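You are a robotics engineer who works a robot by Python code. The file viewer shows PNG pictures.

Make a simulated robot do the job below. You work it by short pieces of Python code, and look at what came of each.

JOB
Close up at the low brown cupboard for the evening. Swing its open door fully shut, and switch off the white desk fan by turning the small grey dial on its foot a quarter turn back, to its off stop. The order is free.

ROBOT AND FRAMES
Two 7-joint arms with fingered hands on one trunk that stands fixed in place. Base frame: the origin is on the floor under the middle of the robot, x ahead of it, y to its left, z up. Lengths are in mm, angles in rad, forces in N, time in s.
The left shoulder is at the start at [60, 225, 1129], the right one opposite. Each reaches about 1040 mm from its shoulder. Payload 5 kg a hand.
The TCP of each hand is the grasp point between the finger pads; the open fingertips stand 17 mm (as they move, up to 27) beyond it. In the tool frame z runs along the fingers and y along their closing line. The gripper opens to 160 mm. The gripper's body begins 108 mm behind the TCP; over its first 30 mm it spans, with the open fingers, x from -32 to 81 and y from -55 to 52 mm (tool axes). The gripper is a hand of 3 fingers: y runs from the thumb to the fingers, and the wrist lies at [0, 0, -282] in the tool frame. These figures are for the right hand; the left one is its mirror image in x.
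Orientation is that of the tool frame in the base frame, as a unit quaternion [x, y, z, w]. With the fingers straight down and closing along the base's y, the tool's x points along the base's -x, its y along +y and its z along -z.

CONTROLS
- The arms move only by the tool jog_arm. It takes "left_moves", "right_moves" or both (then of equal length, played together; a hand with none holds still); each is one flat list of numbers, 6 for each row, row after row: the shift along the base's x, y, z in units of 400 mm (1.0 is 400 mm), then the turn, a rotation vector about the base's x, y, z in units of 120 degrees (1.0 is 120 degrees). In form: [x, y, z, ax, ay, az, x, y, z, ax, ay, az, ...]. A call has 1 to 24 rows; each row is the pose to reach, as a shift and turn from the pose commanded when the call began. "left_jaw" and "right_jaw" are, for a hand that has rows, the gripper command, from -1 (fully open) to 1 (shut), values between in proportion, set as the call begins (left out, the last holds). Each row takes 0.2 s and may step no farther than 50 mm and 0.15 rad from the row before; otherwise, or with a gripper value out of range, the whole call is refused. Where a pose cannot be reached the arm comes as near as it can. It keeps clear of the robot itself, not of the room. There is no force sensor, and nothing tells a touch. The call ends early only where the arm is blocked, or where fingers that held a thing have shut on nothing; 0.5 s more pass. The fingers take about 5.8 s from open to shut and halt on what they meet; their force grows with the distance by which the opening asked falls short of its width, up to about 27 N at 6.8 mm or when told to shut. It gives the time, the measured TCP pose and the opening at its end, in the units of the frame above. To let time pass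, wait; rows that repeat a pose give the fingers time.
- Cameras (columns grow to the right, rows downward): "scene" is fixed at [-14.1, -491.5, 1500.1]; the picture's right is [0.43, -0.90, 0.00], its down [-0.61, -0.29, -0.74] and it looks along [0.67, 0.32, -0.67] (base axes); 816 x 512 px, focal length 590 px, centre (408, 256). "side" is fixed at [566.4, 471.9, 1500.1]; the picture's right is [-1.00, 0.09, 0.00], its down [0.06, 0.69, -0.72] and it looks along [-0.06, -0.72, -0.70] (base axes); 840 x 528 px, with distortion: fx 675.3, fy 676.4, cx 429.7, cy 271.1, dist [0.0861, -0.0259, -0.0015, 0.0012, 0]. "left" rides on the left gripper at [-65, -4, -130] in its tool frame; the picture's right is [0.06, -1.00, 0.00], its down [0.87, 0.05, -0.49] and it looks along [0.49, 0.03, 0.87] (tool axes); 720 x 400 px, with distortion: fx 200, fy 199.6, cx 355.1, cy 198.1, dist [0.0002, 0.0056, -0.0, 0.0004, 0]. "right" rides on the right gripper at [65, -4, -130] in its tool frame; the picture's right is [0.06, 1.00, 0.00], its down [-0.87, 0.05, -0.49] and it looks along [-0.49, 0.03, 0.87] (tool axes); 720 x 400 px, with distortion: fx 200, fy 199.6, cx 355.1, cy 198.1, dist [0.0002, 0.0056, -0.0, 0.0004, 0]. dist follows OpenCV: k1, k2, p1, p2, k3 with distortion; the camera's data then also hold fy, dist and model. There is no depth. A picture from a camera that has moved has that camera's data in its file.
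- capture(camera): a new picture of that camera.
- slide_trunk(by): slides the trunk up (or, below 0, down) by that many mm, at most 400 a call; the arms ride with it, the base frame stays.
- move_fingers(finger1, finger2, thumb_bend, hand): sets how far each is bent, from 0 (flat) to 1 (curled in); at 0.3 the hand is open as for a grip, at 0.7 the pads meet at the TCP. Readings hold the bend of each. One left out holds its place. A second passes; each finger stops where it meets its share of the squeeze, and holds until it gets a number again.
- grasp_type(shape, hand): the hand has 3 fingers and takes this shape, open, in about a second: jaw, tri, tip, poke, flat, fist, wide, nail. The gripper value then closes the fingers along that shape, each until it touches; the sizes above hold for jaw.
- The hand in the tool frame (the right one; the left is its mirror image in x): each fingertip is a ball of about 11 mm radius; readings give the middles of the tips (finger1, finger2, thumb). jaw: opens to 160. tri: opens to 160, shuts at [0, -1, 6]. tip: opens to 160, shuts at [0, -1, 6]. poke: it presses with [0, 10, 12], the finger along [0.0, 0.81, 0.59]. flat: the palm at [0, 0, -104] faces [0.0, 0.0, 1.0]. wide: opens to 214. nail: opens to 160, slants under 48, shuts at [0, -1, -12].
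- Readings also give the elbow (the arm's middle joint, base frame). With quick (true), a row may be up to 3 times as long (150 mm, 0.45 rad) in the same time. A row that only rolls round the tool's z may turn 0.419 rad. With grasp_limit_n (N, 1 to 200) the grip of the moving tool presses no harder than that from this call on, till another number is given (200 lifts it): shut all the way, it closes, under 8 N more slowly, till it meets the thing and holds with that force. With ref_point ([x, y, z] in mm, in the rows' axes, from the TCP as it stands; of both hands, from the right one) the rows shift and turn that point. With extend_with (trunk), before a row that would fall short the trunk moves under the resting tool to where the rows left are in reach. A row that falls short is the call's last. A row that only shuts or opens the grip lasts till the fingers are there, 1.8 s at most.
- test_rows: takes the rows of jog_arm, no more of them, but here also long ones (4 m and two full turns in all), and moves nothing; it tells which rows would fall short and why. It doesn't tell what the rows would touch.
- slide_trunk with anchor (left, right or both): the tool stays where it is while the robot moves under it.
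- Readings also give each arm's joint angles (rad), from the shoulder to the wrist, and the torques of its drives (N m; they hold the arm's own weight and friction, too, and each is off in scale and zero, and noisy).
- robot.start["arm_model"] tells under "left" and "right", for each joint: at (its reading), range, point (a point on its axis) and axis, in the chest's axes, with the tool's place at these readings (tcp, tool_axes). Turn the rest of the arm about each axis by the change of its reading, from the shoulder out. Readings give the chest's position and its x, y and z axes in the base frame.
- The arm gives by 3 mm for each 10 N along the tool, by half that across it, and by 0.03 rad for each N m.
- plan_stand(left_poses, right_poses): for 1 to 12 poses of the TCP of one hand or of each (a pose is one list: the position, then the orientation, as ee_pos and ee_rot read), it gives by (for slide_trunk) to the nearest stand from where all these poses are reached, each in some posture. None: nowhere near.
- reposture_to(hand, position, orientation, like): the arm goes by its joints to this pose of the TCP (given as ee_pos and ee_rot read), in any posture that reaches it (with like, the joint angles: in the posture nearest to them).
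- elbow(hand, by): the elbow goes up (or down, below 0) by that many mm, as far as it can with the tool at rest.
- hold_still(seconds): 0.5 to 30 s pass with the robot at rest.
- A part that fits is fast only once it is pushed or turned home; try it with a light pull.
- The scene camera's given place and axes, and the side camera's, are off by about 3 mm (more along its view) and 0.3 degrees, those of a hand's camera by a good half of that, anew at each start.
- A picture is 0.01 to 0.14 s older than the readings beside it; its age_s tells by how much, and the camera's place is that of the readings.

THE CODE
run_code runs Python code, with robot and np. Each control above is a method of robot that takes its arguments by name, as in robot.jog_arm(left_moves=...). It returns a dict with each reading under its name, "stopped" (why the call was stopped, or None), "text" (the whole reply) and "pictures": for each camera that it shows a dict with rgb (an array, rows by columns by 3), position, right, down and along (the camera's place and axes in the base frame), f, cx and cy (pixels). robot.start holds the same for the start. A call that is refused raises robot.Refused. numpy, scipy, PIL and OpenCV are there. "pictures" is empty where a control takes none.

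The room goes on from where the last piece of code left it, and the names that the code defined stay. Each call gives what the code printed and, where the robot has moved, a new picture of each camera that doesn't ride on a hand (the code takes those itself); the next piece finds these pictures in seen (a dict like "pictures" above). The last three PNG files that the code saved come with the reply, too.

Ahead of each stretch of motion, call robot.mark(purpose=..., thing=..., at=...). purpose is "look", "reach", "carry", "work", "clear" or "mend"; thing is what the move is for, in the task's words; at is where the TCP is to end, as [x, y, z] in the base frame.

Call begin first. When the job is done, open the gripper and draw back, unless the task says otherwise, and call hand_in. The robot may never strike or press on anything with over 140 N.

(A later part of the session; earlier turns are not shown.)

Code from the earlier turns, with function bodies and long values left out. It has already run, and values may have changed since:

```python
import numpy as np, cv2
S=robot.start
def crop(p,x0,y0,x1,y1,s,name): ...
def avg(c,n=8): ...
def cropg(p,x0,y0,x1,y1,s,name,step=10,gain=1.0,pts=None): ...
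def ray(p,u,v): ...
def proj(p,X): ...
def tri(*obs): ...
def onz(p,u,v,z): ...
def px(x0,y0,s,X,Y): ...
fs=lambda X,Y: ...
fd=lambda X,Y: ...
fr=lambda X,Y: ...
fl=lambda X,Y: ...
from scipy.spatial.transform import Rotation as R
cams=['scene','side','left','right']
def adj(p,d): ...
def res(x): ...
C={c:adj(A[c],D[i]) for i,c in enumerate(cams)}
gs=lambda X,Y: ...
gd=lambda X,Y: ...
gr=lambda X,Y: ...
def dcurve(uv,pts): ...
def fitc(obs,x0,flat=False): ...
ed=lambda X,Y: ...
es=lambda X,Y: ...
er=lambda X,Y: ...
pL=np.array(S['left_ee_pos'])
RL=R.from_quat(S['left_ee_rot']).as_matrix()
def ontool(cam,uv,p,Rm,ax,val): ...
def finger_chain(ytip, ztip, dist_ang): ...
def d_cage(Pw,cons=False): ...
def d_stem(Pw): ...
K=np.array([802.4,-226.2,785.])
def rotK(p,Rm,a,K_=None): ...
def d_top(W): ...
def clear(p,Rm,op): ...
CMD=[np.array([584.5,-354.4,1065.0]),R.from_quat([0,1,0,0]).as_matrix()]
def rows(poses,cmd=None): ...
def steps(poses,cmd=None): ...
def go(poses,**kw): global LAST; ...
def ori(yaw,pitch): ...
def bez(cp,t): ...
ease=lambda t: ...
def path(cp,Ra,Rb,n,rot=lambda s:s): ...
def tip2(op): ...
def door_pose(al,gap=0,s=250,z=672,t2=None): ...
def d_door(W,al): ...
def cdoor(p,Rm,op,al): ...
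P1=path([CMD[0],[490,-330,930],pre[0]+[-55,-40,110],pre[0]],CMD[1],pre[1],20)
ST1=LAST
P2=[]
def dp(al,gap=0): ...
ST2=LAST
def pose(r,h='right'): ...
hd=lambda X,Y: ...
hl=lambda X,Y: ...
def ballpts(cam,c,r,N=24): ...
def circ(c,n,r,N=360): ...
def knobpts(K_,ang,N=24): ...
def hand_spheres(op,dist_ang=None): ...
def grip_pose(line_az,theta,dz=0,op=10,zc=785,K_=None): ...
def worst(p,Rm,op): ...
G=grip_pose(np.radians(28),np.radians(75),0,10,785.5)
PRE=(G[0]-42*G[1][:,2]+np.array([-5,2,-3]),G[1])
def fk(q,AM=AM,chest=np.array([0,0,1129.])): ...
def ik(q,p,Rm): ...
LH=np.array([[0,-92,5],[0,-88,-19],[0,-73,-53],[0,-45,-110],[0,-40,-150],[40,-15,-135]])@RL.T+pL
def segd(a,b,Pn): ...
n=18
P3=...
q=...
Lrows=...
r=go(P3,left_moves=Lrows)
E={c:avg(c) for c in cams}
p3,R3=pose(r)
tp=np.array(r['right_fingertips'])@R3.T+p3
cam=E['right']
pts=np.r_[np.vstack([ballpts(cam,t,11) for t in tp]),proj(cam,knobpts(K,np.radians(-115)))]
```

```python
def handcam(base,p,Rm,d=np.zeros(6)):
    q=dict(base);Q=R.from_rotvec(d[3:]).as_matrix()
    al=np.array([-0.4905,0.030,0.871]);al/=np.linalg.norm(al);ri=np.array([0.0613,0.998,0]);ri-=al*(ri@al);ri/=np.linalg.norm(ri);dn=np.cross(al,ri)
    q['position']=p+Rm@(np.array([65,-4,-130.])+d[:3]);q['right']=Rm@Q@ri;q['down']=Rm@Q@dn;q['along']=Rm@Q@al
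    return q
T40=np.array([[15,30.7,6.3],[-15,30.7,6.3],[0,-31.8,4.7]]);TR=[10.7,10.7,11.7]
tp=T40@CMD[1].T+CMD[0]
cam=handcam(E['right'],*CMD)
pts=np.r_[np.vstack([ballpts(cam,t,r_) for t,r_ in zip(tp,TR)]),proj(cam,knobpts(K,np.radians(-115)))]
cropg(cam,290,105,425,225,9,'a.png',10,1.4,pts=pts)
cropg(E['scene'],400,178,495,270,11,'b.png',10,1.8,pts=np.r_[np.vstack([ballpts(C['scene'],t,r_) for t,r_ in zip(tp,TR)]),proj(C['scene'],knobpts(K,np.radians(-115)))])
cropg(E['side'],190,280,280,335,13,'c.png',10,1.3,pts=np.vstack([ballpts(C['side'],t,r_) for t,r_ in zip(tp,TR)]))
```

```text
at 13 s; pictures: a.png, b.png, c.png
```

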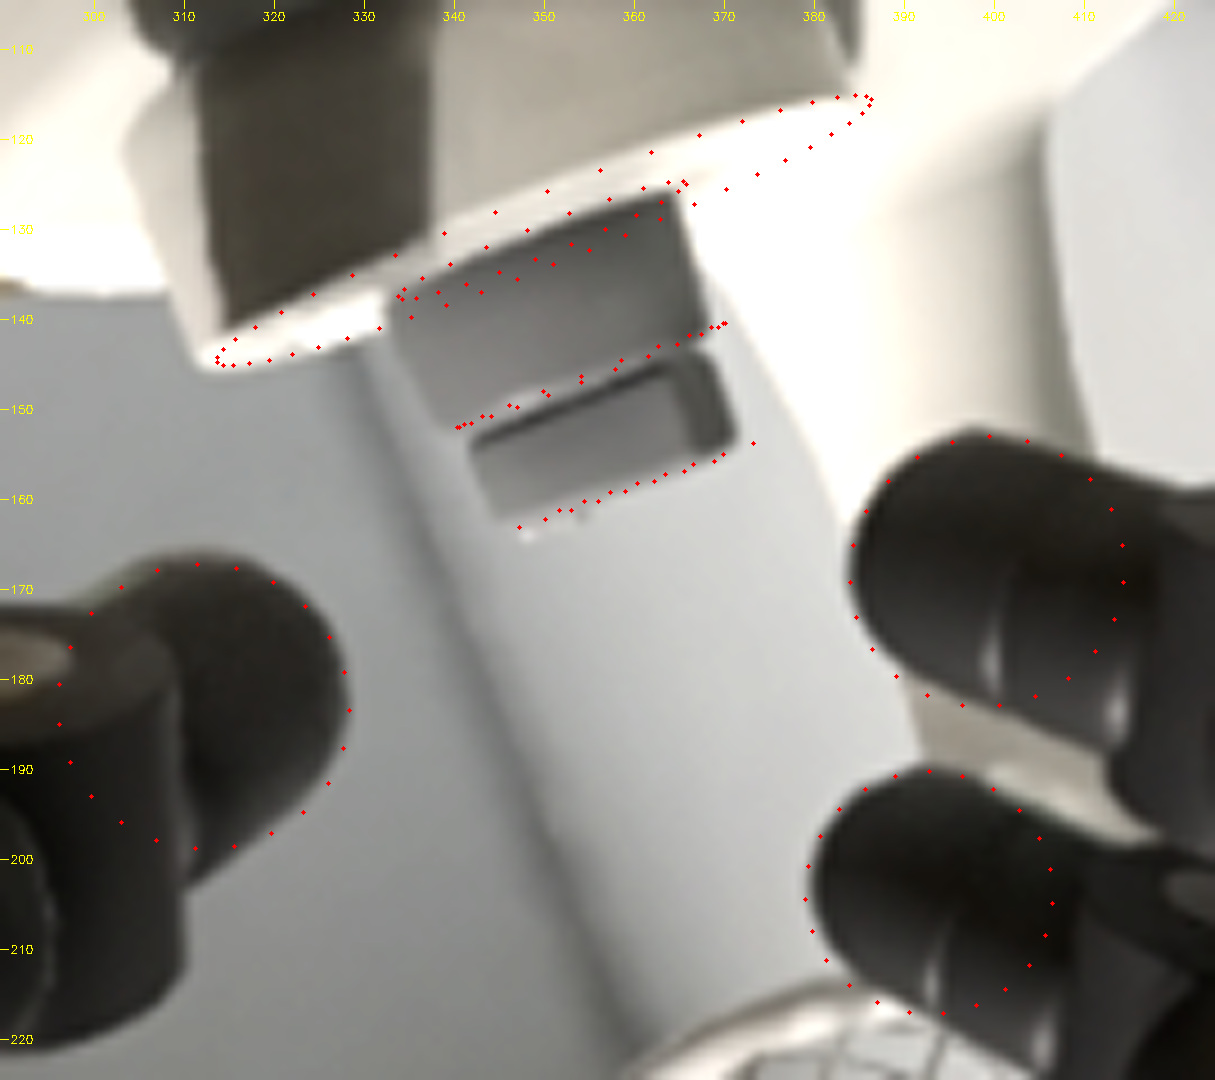

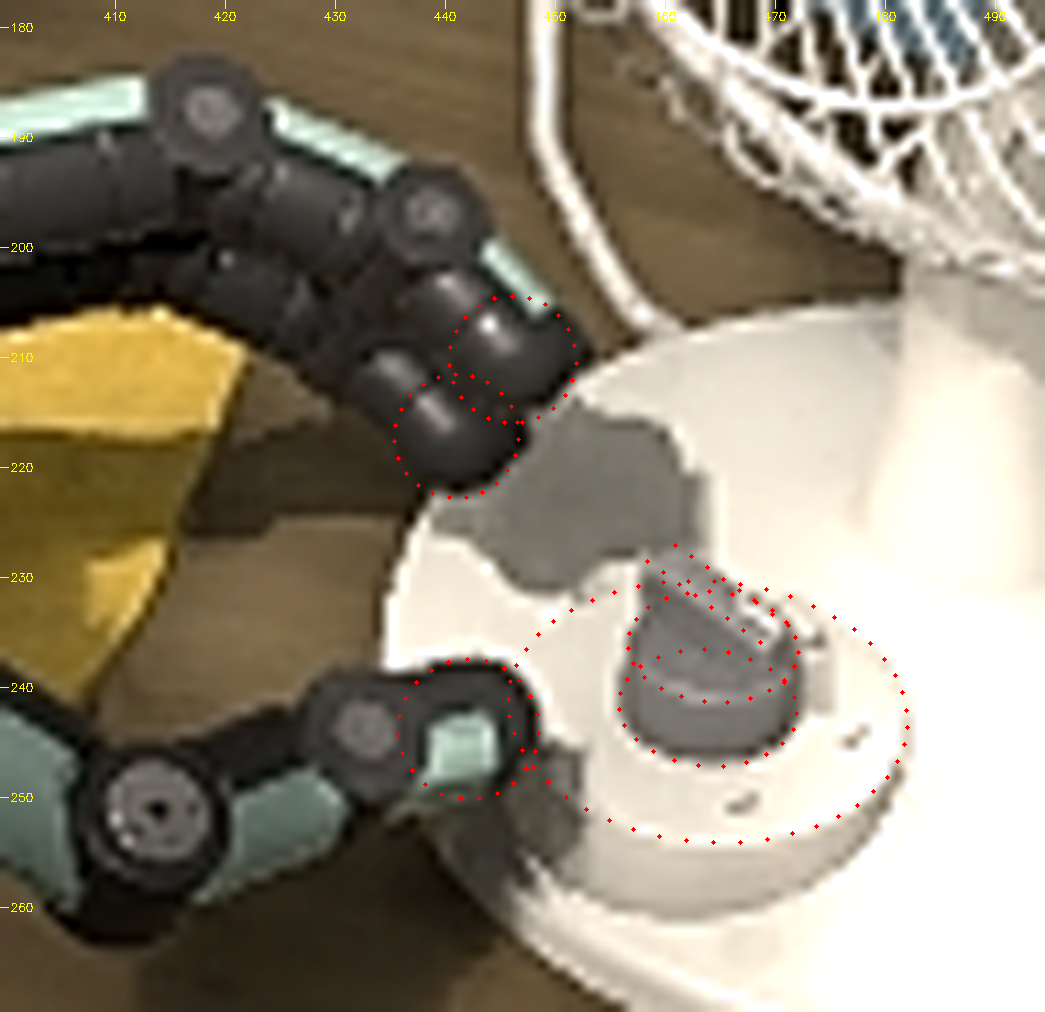

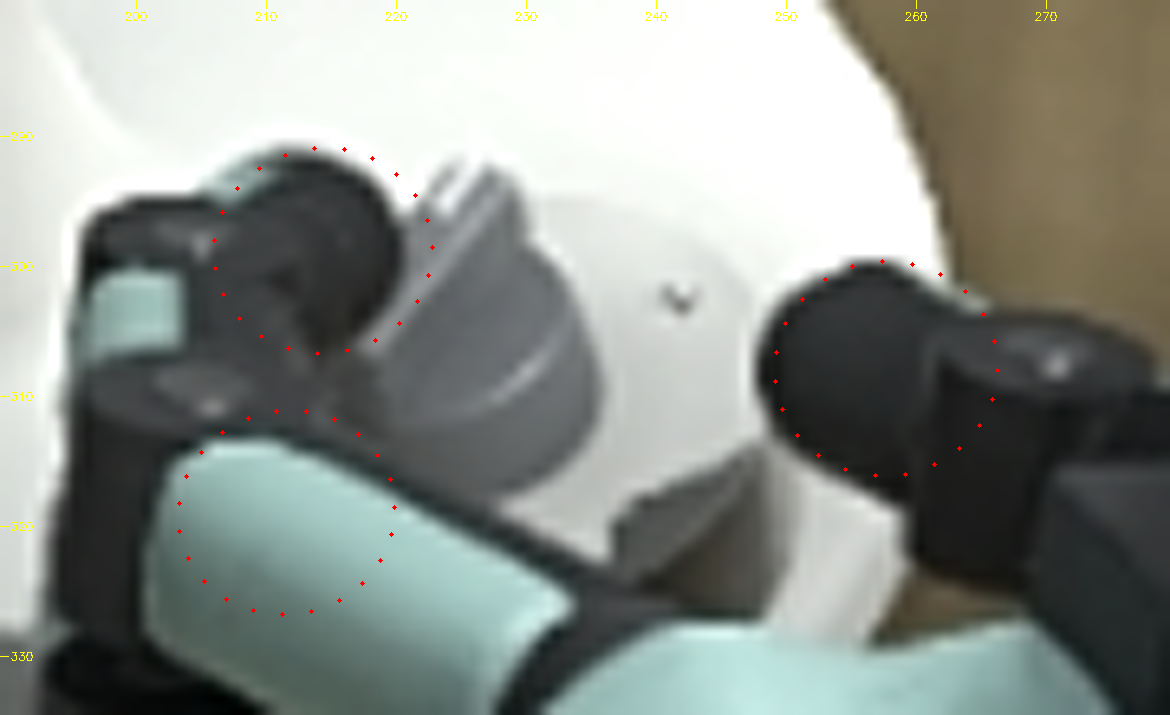

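```python
KC=K+np.array([-1.6,-0.5,0])
G=grip_pose(np.radians(28),np.radians(75),0,10,785.5,KC)
P4=path([CMD[0],G[0]-18*G[1][:,2],G[0]],CMD[1],G[1],5)
print(steps(P4),G[0])
robot.mark(purpose="reach",thing="small grey dial on the fan's foot",at=[float(x) for x in G[0].round(1)])
r=go(P4,right_jaw=0.575)
def look(ang,tips=None):
    global E
    E={c:avg(c,6) for c in ['scene','side','right']}
    tp=np.array(LAST['right_fingertips'] if tips is None else tips)@CMD[1].T+CMD[0];print('tips rel dial',(tp-KC).round(1))
    cam=handcam(E['right'],*CMD)
    cropg(cam,290,115,430,230,8,'a.png',10,1.6,pts=proj(cam,knobpts(KC,np.radians(ang))))
    cropg(E['scene'],420,195,505,275,11,'b.png',10,1.6,pts=proj(C['scene'],knobpts(K,np.radians(ang))[[0,1,14,15]+list(range(64,112))]))
    cropg(E['side'],180,265,270,340,12,'c.png',10,1.2,pts=proj(C['side'],knobpts(K,np.radians(ang))[[0,1,14,15]+list(range(64,112))]))
look(-115)
```

```text
(np.float64(14.0), 0.0) [ 796.8266109  -224.95293614  793.75120882]
stopped None clock 14.0
pos [797.4, -225.5, 793.5] err [ 0.6 -0.5 -0.3] roterr [ 0.0045 -0.0016  0.0029]
right_opening 34.0
right_fingertips [[15.2, 28.1, 6.8], [-14.9, 26.6, 6.4], [0.3, -29.0, 5.1]]
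right_joint angles [-0.202, 1.581, 0.024, 1.019, 1.833, -1.778, -1.272]
right_joint torques [-10.47, -29.11, -0.77, -6.23, -1.11, -1.67, 0.23]
right_elbow [453.4, -132.8, 1113.1]
chest position [-0.6, -0.8, 1128.4]
tips rel dial [[ 26.8  12.2   5.2]
 [ 17.7  -0.4  31. ]
 [-25.9 -12.6  -4.7]]
at 14 s; pictures: scene, side, a.png, b.png, c.png
```

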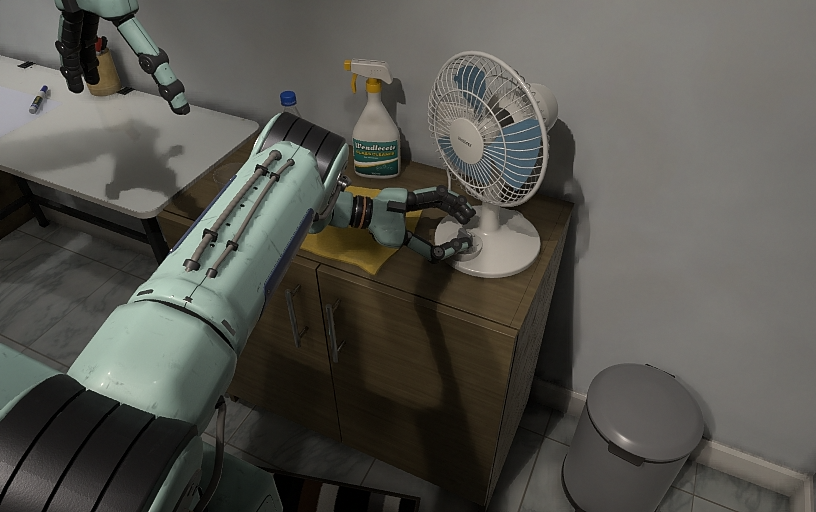

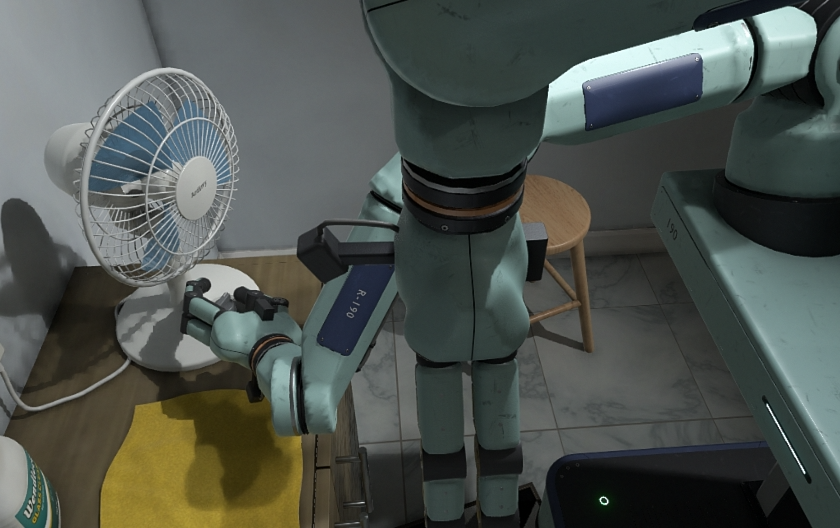

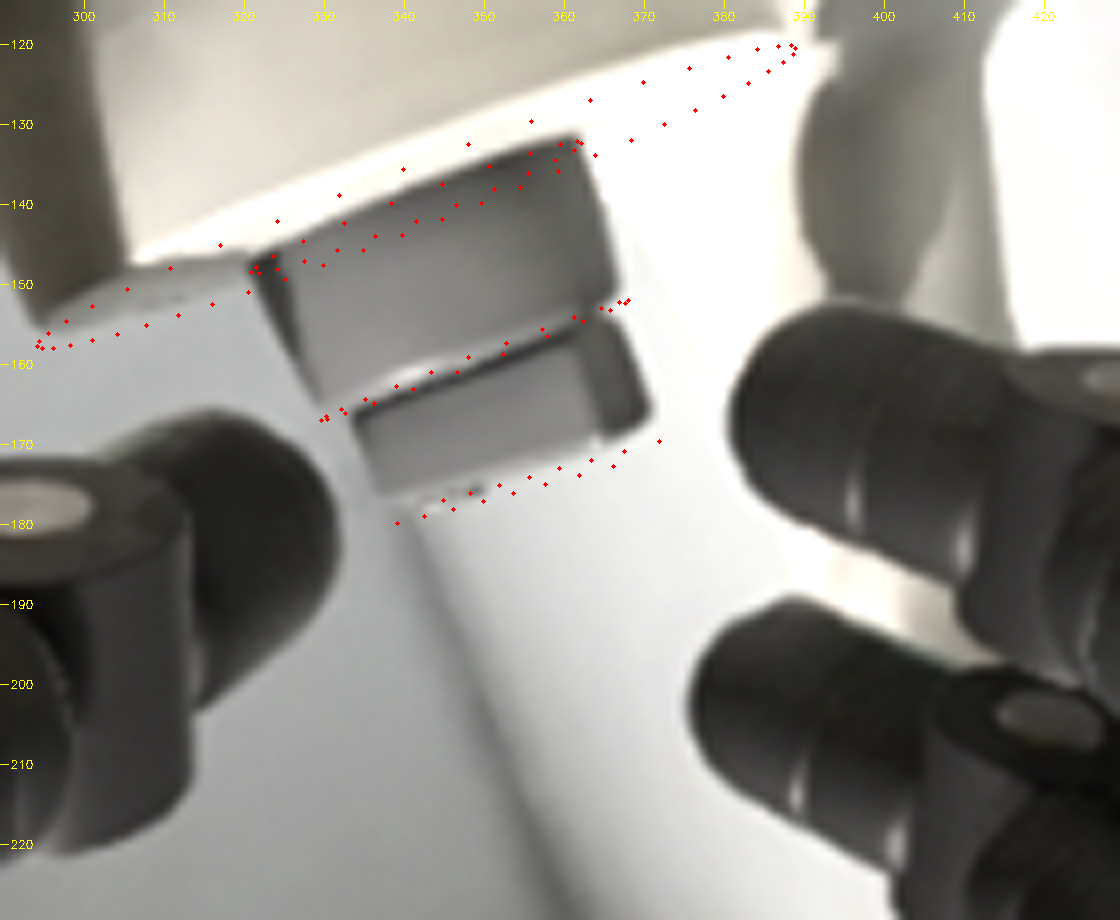

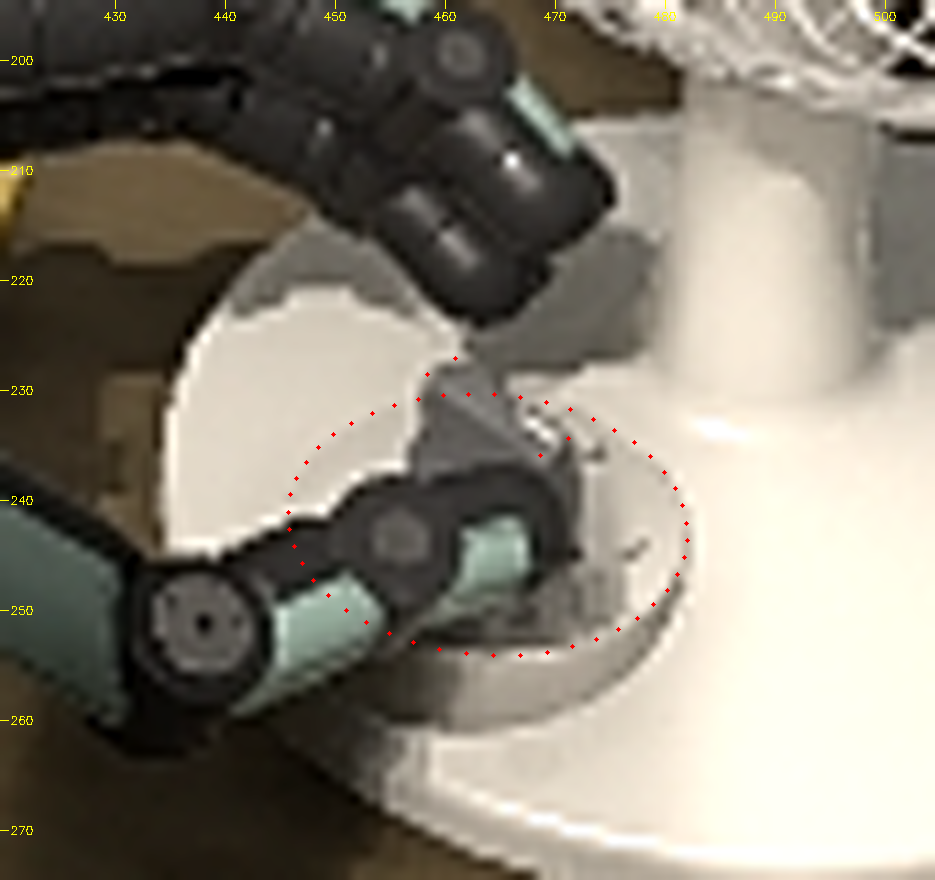

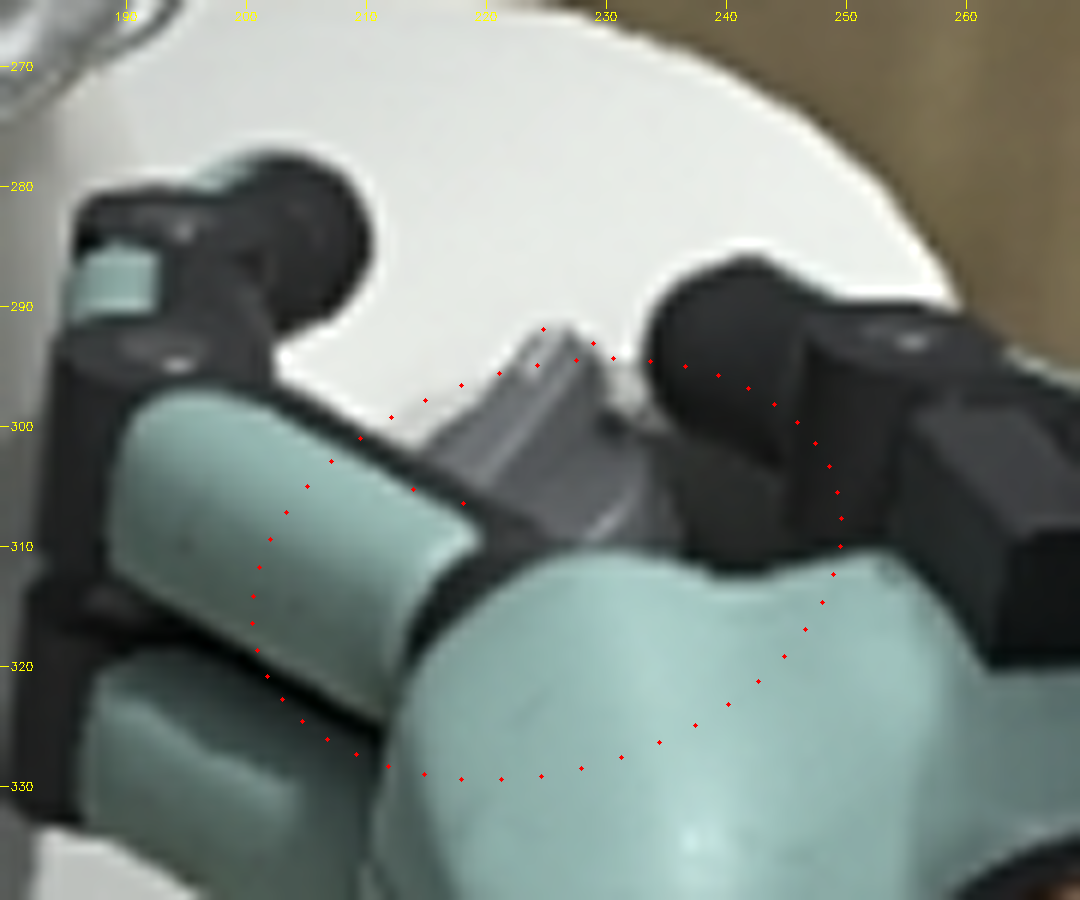

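```python
KC=KC+np.array([-0.5,-0.3,-0.8])
Gp=(CMD[0]+np.array([-0.9,-0.5,-0.8]),CMD[1])
robot.mark(purpose="reach",thing="small grey dial on the fan's foot",at=[float(x) for x in Gp[0].round(1)])
r=go([Gp],right_jaw=1,grasp_limit_n=8)
print(r['text'])
look(-115)
```

```text
stopped None clock 14.7
pos [797.3, -224.5, 794.7] err [1.4 1.  1.7] roterr [ 0.0045 -0.0016  0.0029]
right_opening 22.6
right_fingertips [[15.4, 22.2, 6.1], [-15.6, 22.2, 5.7], [0.2, -23.3, 4.9]]
right_joint angles [-0.202, 1.58, 0.024, 1.026, 1.831, -1.778, -1.267]
right_joint torques [-10.12, -28.79, -0.37, -6.05, -1.17, -1.88, 0.34]
right_elbow [451.5, -134.8, 1117.4]
chest position [-0.6, -0.7, 1128.4]
clock: 14.7
left_ee_pos: [523.0, 204.2, 1108.2]
left_ee_rot: [0.0, 1.0, 0.0, 0.001]
left_opening: 159.8
left_shape: jaw
left_bend: [0.3, 0.3, 0.3]
left_fingertips: [[-14.8, 91.0, 5.1], [15.3, 90.9, 6.4], [0.1, -91.7, 5.0]]
left_joint angles: [-0.379, 0.283, -0.183, 1.798, -0.707, 1.367, 1.529]
left_joint torques: [-5.73, -14.28, 3.09, -9.89, 0.02, 0.05, 0.03]
left_elbow: [201.2, 309.6, 1497.5]
right_ee_pos: [797.3, -224.5, 794.7]
right_ee_rot: [0.539, 0.584, -0.182, 0.58]
right_opening: 22.6
right_shape: jaw
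right_bend: [0.64, 0.64, 0.64]
right_fingertips: [[15.4, 22.2, 6.1], [-15.6, 22.2, 5.7], [0.2, -23.3, 4.9]]
right_joint angles: [-0.202, 1.58, 0.024, 1.026, 1.831, -1.778, -1.267]
right_joint torques: [-10.12, -28.79, -0.37, -6.05, -1.17, -1.88, 0.34]
right_elbow: [451.5, -134.8, 1117.4]
right joints allow a turn about the tool's z of: [4.712, -1.745]
trunk travel left (down, up): [-517.0, 73.0]
chest position: [-0.6, -0.7, 1128.4]
chest axes: [[1.0, 0.0, -0.0001], [0.0, 1.0, -0.0001], [0.0001, 0.0001, 1.0]]
tips rel dial [[ 21.1  10.6   2.8]
 [ 13.1  -1.9  30. ]
 [-21.6 -10.7  -2.2]]
at 16 s; pictures: scene, side, a.png, b.png, c.png
```

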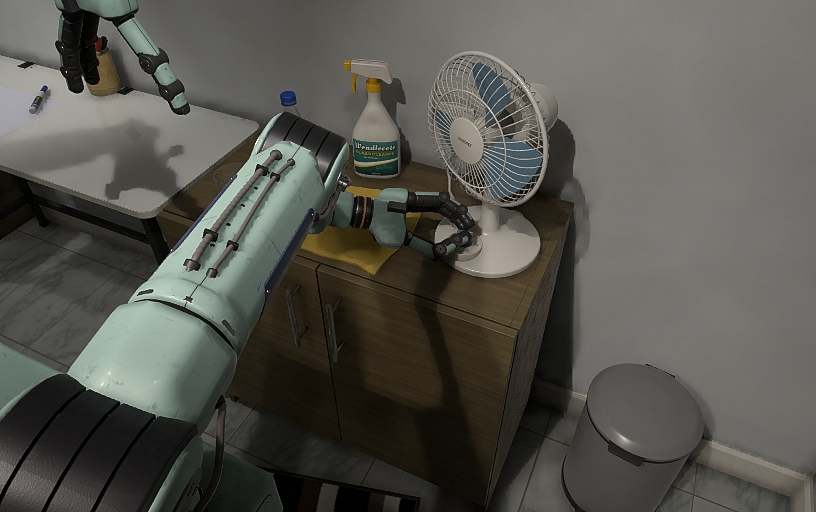

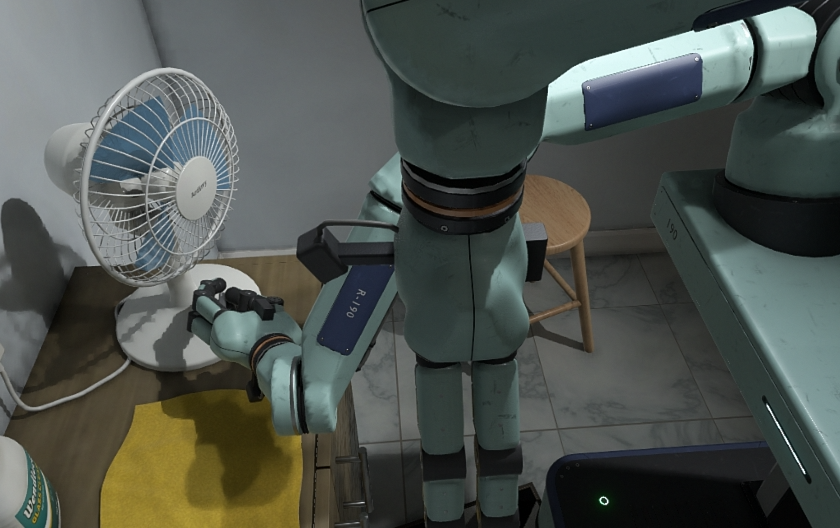

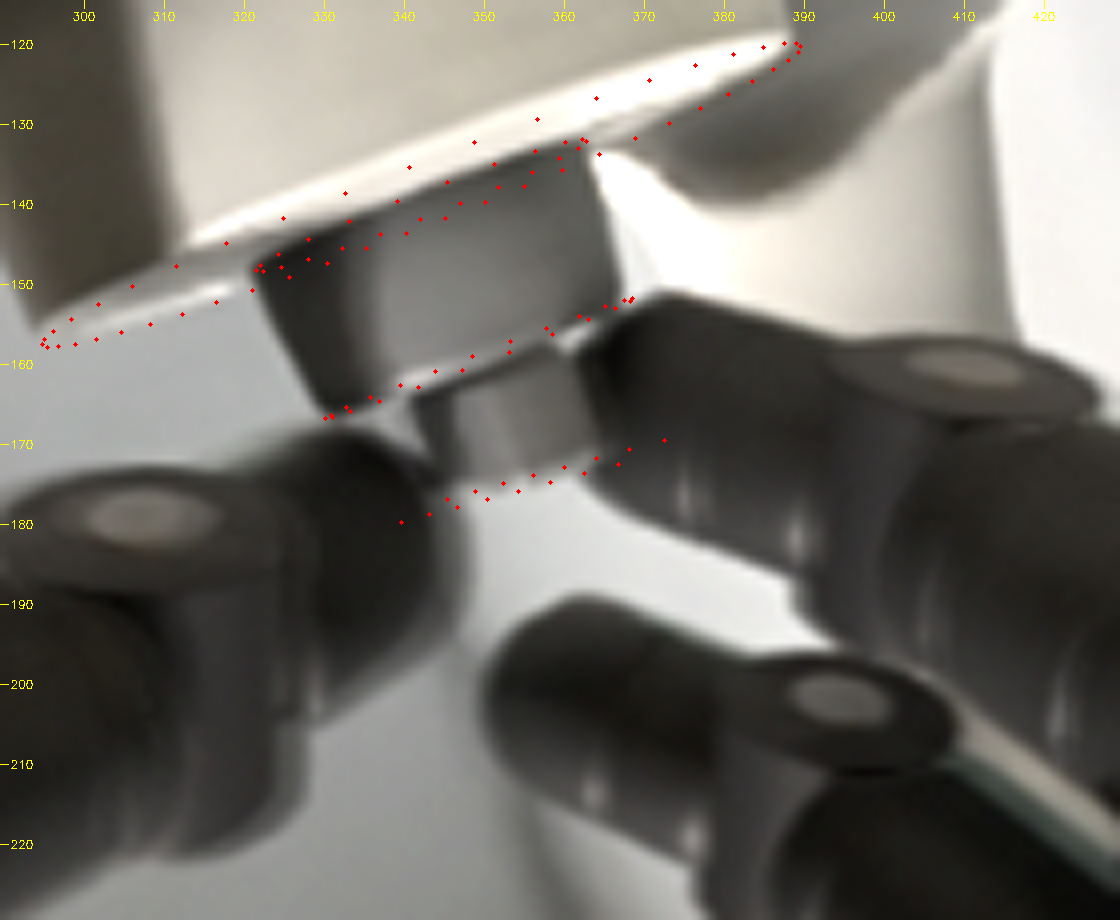

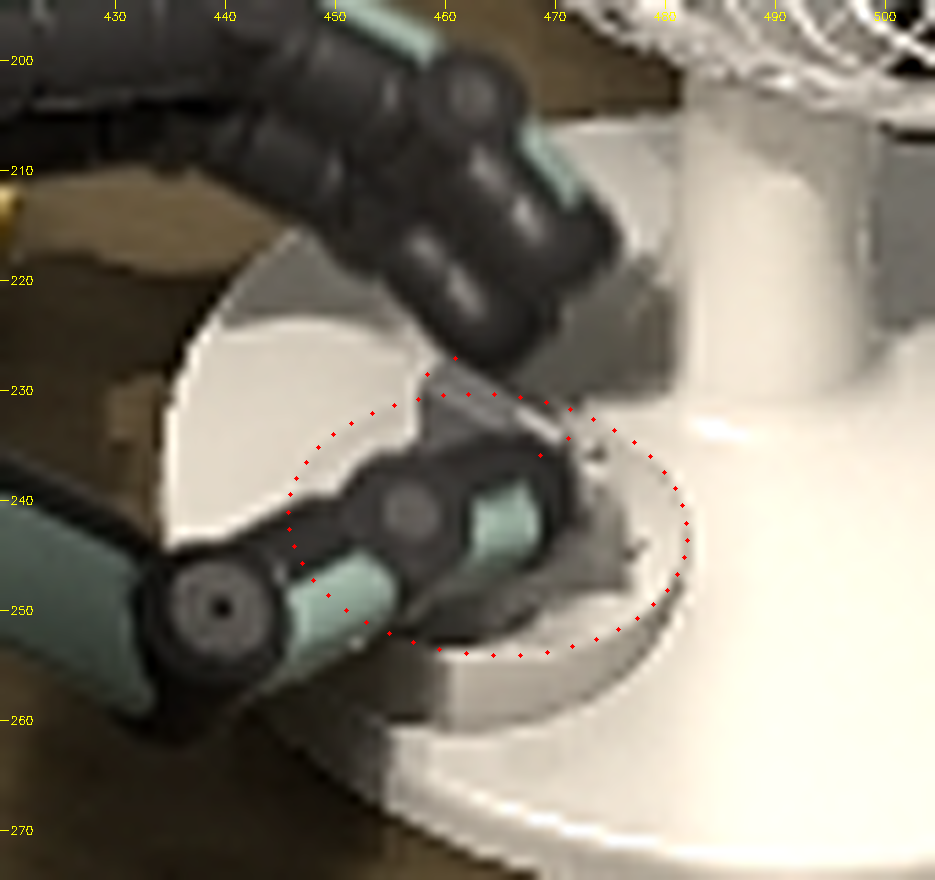

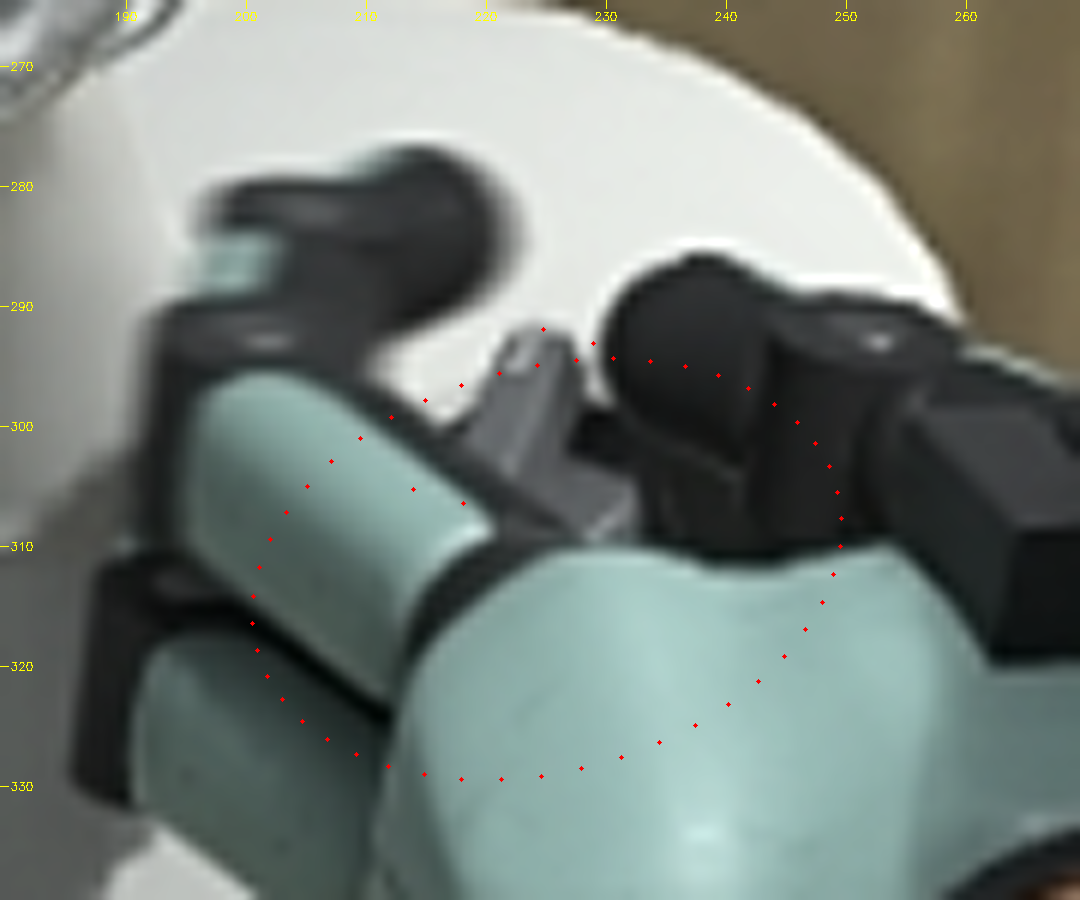

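```python
r=robot.capture(camera='right');print(r['text'])
if 'right_fingertips' in r: LAST=r
look(-95)
```

```text
taken
tips rel dial [[ 21.1  10.6   2.8]
 [ 13.1  -1.9  30. ]
 [-21.6 -10.7  -2.2]]
at 20 s; pictures: a.png, b.png, c.png
```

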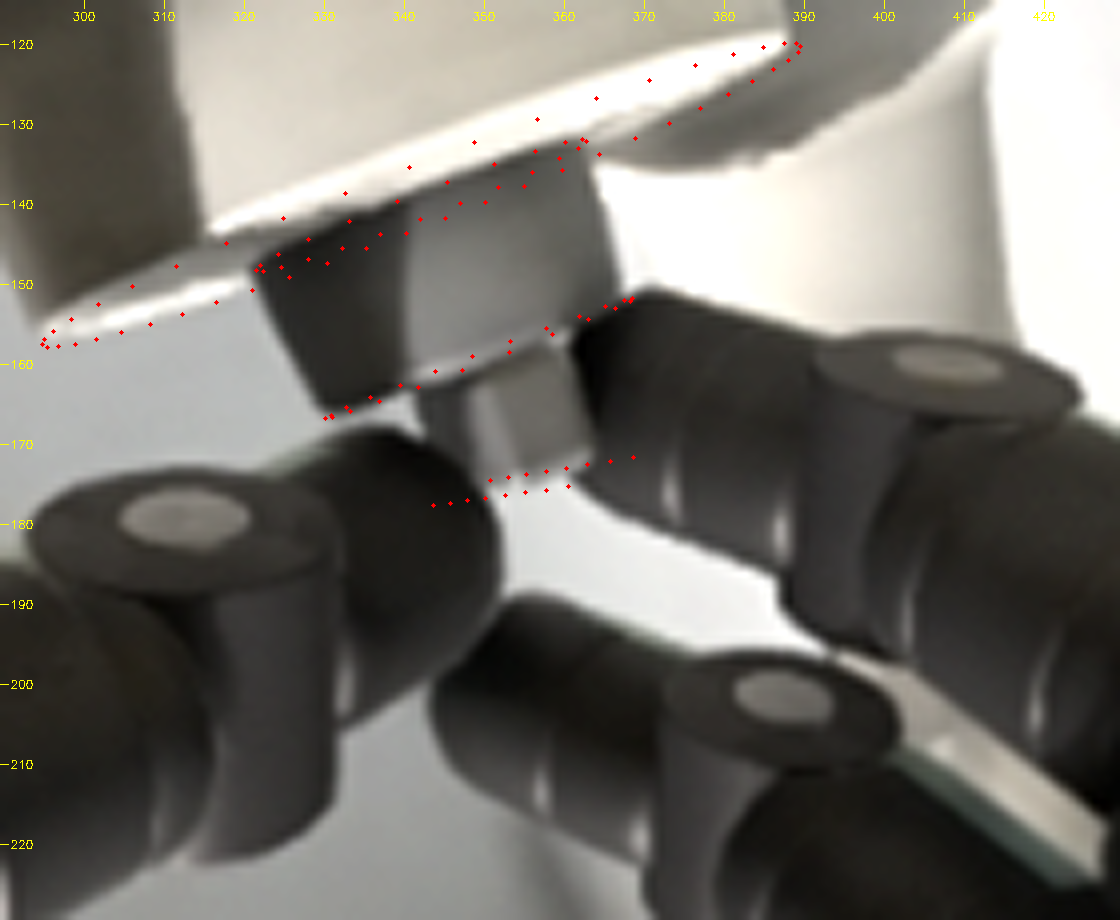

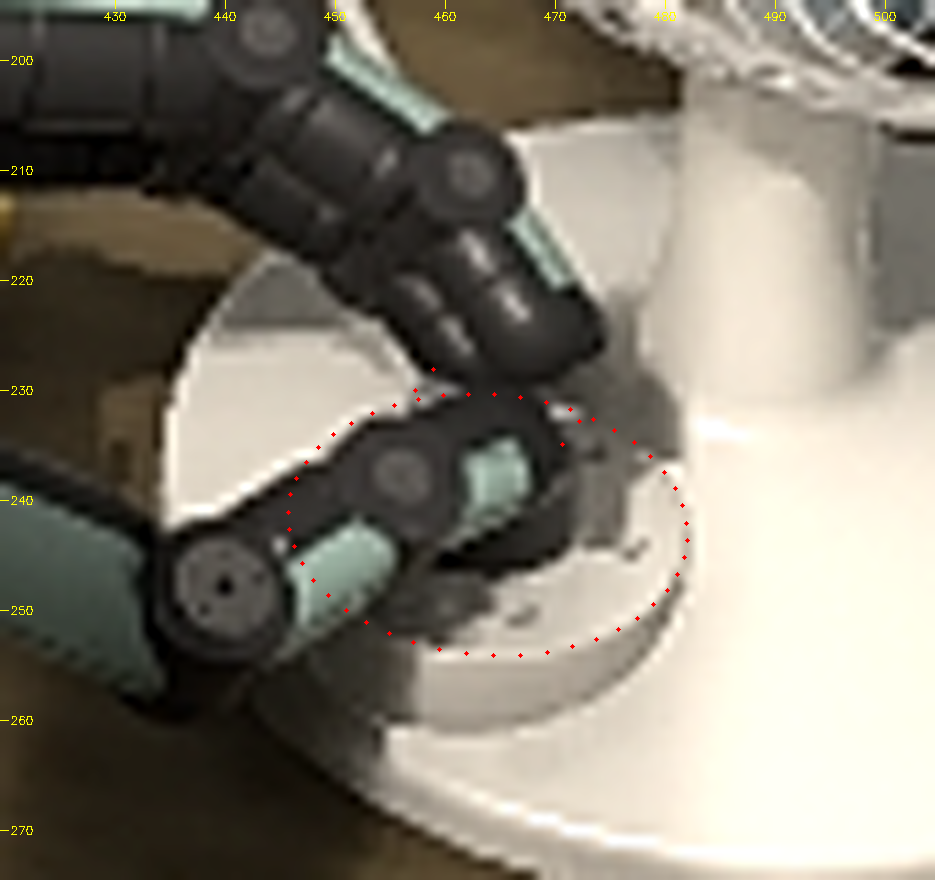

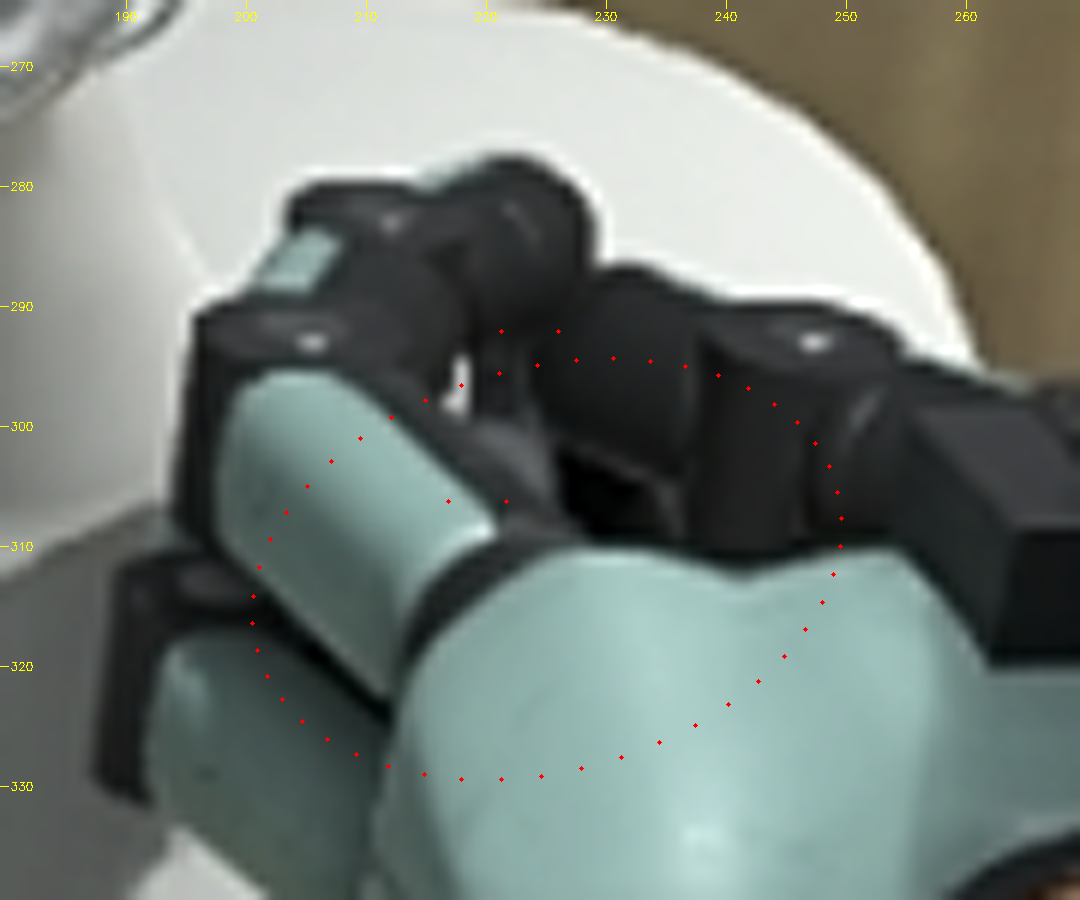

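```python
G0=(CMD[0].copy(),CMD[1].copy())
n=14
P5=[rotK(*G0,np.radians(68)*ease(i/n),KC) for i in range(1,n+1)]
print(steps(P5),[clear(*q,8) for q in P5[::3]])
t=robot.test_rows(right_moves=rows(P5))['text'];print(t)
assert 'every row is in reach' in t
robot.mark(purpose="work",thing="small grey dial on the fan's foot",at=[float(x) for x in P5[-1][0].round(1)])
r=go(P5)
def look(ang,tips=None,n=1):
    global E
    E={c:avg(c,n) for c in ['scene','side','right']}
    tp=np.array(LAST['right_fingertips'] if tips is None else tips)@CMD[1].T+CMD[0];print('tips rel dial',(tp-KC).round(1))
    cam=handcam(E['right'],*CMD)
    cropg(cam,290,115,430,230,8,'a.png',10,1.6,pts=proj(cam,knobpts(KC,np.radians(ang))))
    cropg(E['scene'],420,195,505,275,11,'b.png',10,1.6,pts=proj(C['scene'],knobpts(K,np.radians(ang))[[0,1,14,15]+list(range(64,112))]))
    cropg(E['side'],180,265,270,340,12,'c.png',10,1.2,pts=proj(C['side'],knobpts(K,np.radians(ang))[[0,1,14,15]+list(range(64,112))]))
look(-25)
```

```text
(np.float64(0.6), 0.132) [[17, 5, 38, 14], [20, 5, 40, 14], [25, 9, 41, 18], [28, 12, 42, 16], [29, 12, 41, 14]]
every row is in reach
right fingertips at the last pose, as now bent (base frame): [[799.0, -214.0, 782.0], [805.0, -234.0, 805.0], [800.0, -243.0, 786.0]]
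stopped None clock 24.7
pos [797.5, -230.8, 792.9] err [ 0.3 -0.3 -0.1] roterr [ 0.0056 -0.0015 -0.006 ]
right_opening 2.4
right_fingertips [[14.5, 11.9, 6.6], [-15.4, 1.3, 4.1], [-0.3, -12.7, 4.2]]
right_joint angles [0.04, 1.234, -0.286, 1.775, 0.154, -1.417, -0.775]
right_joint torques [-7.94, -23.52, -1.82, -3.28, 0.37, -0.91, 0.12]
right_elbow [452.0, -285.3, 1212.5]
chest position [0.0, 1.5, 1129.7]
tips rel dial [[ -1.1  13.9  -0.8]
 [  5.3  -7.7  21.7]
 [  1.2 -14.6   2.7]]
at 25 s; pictures: scene, side, a.png, b.png, c.png
```

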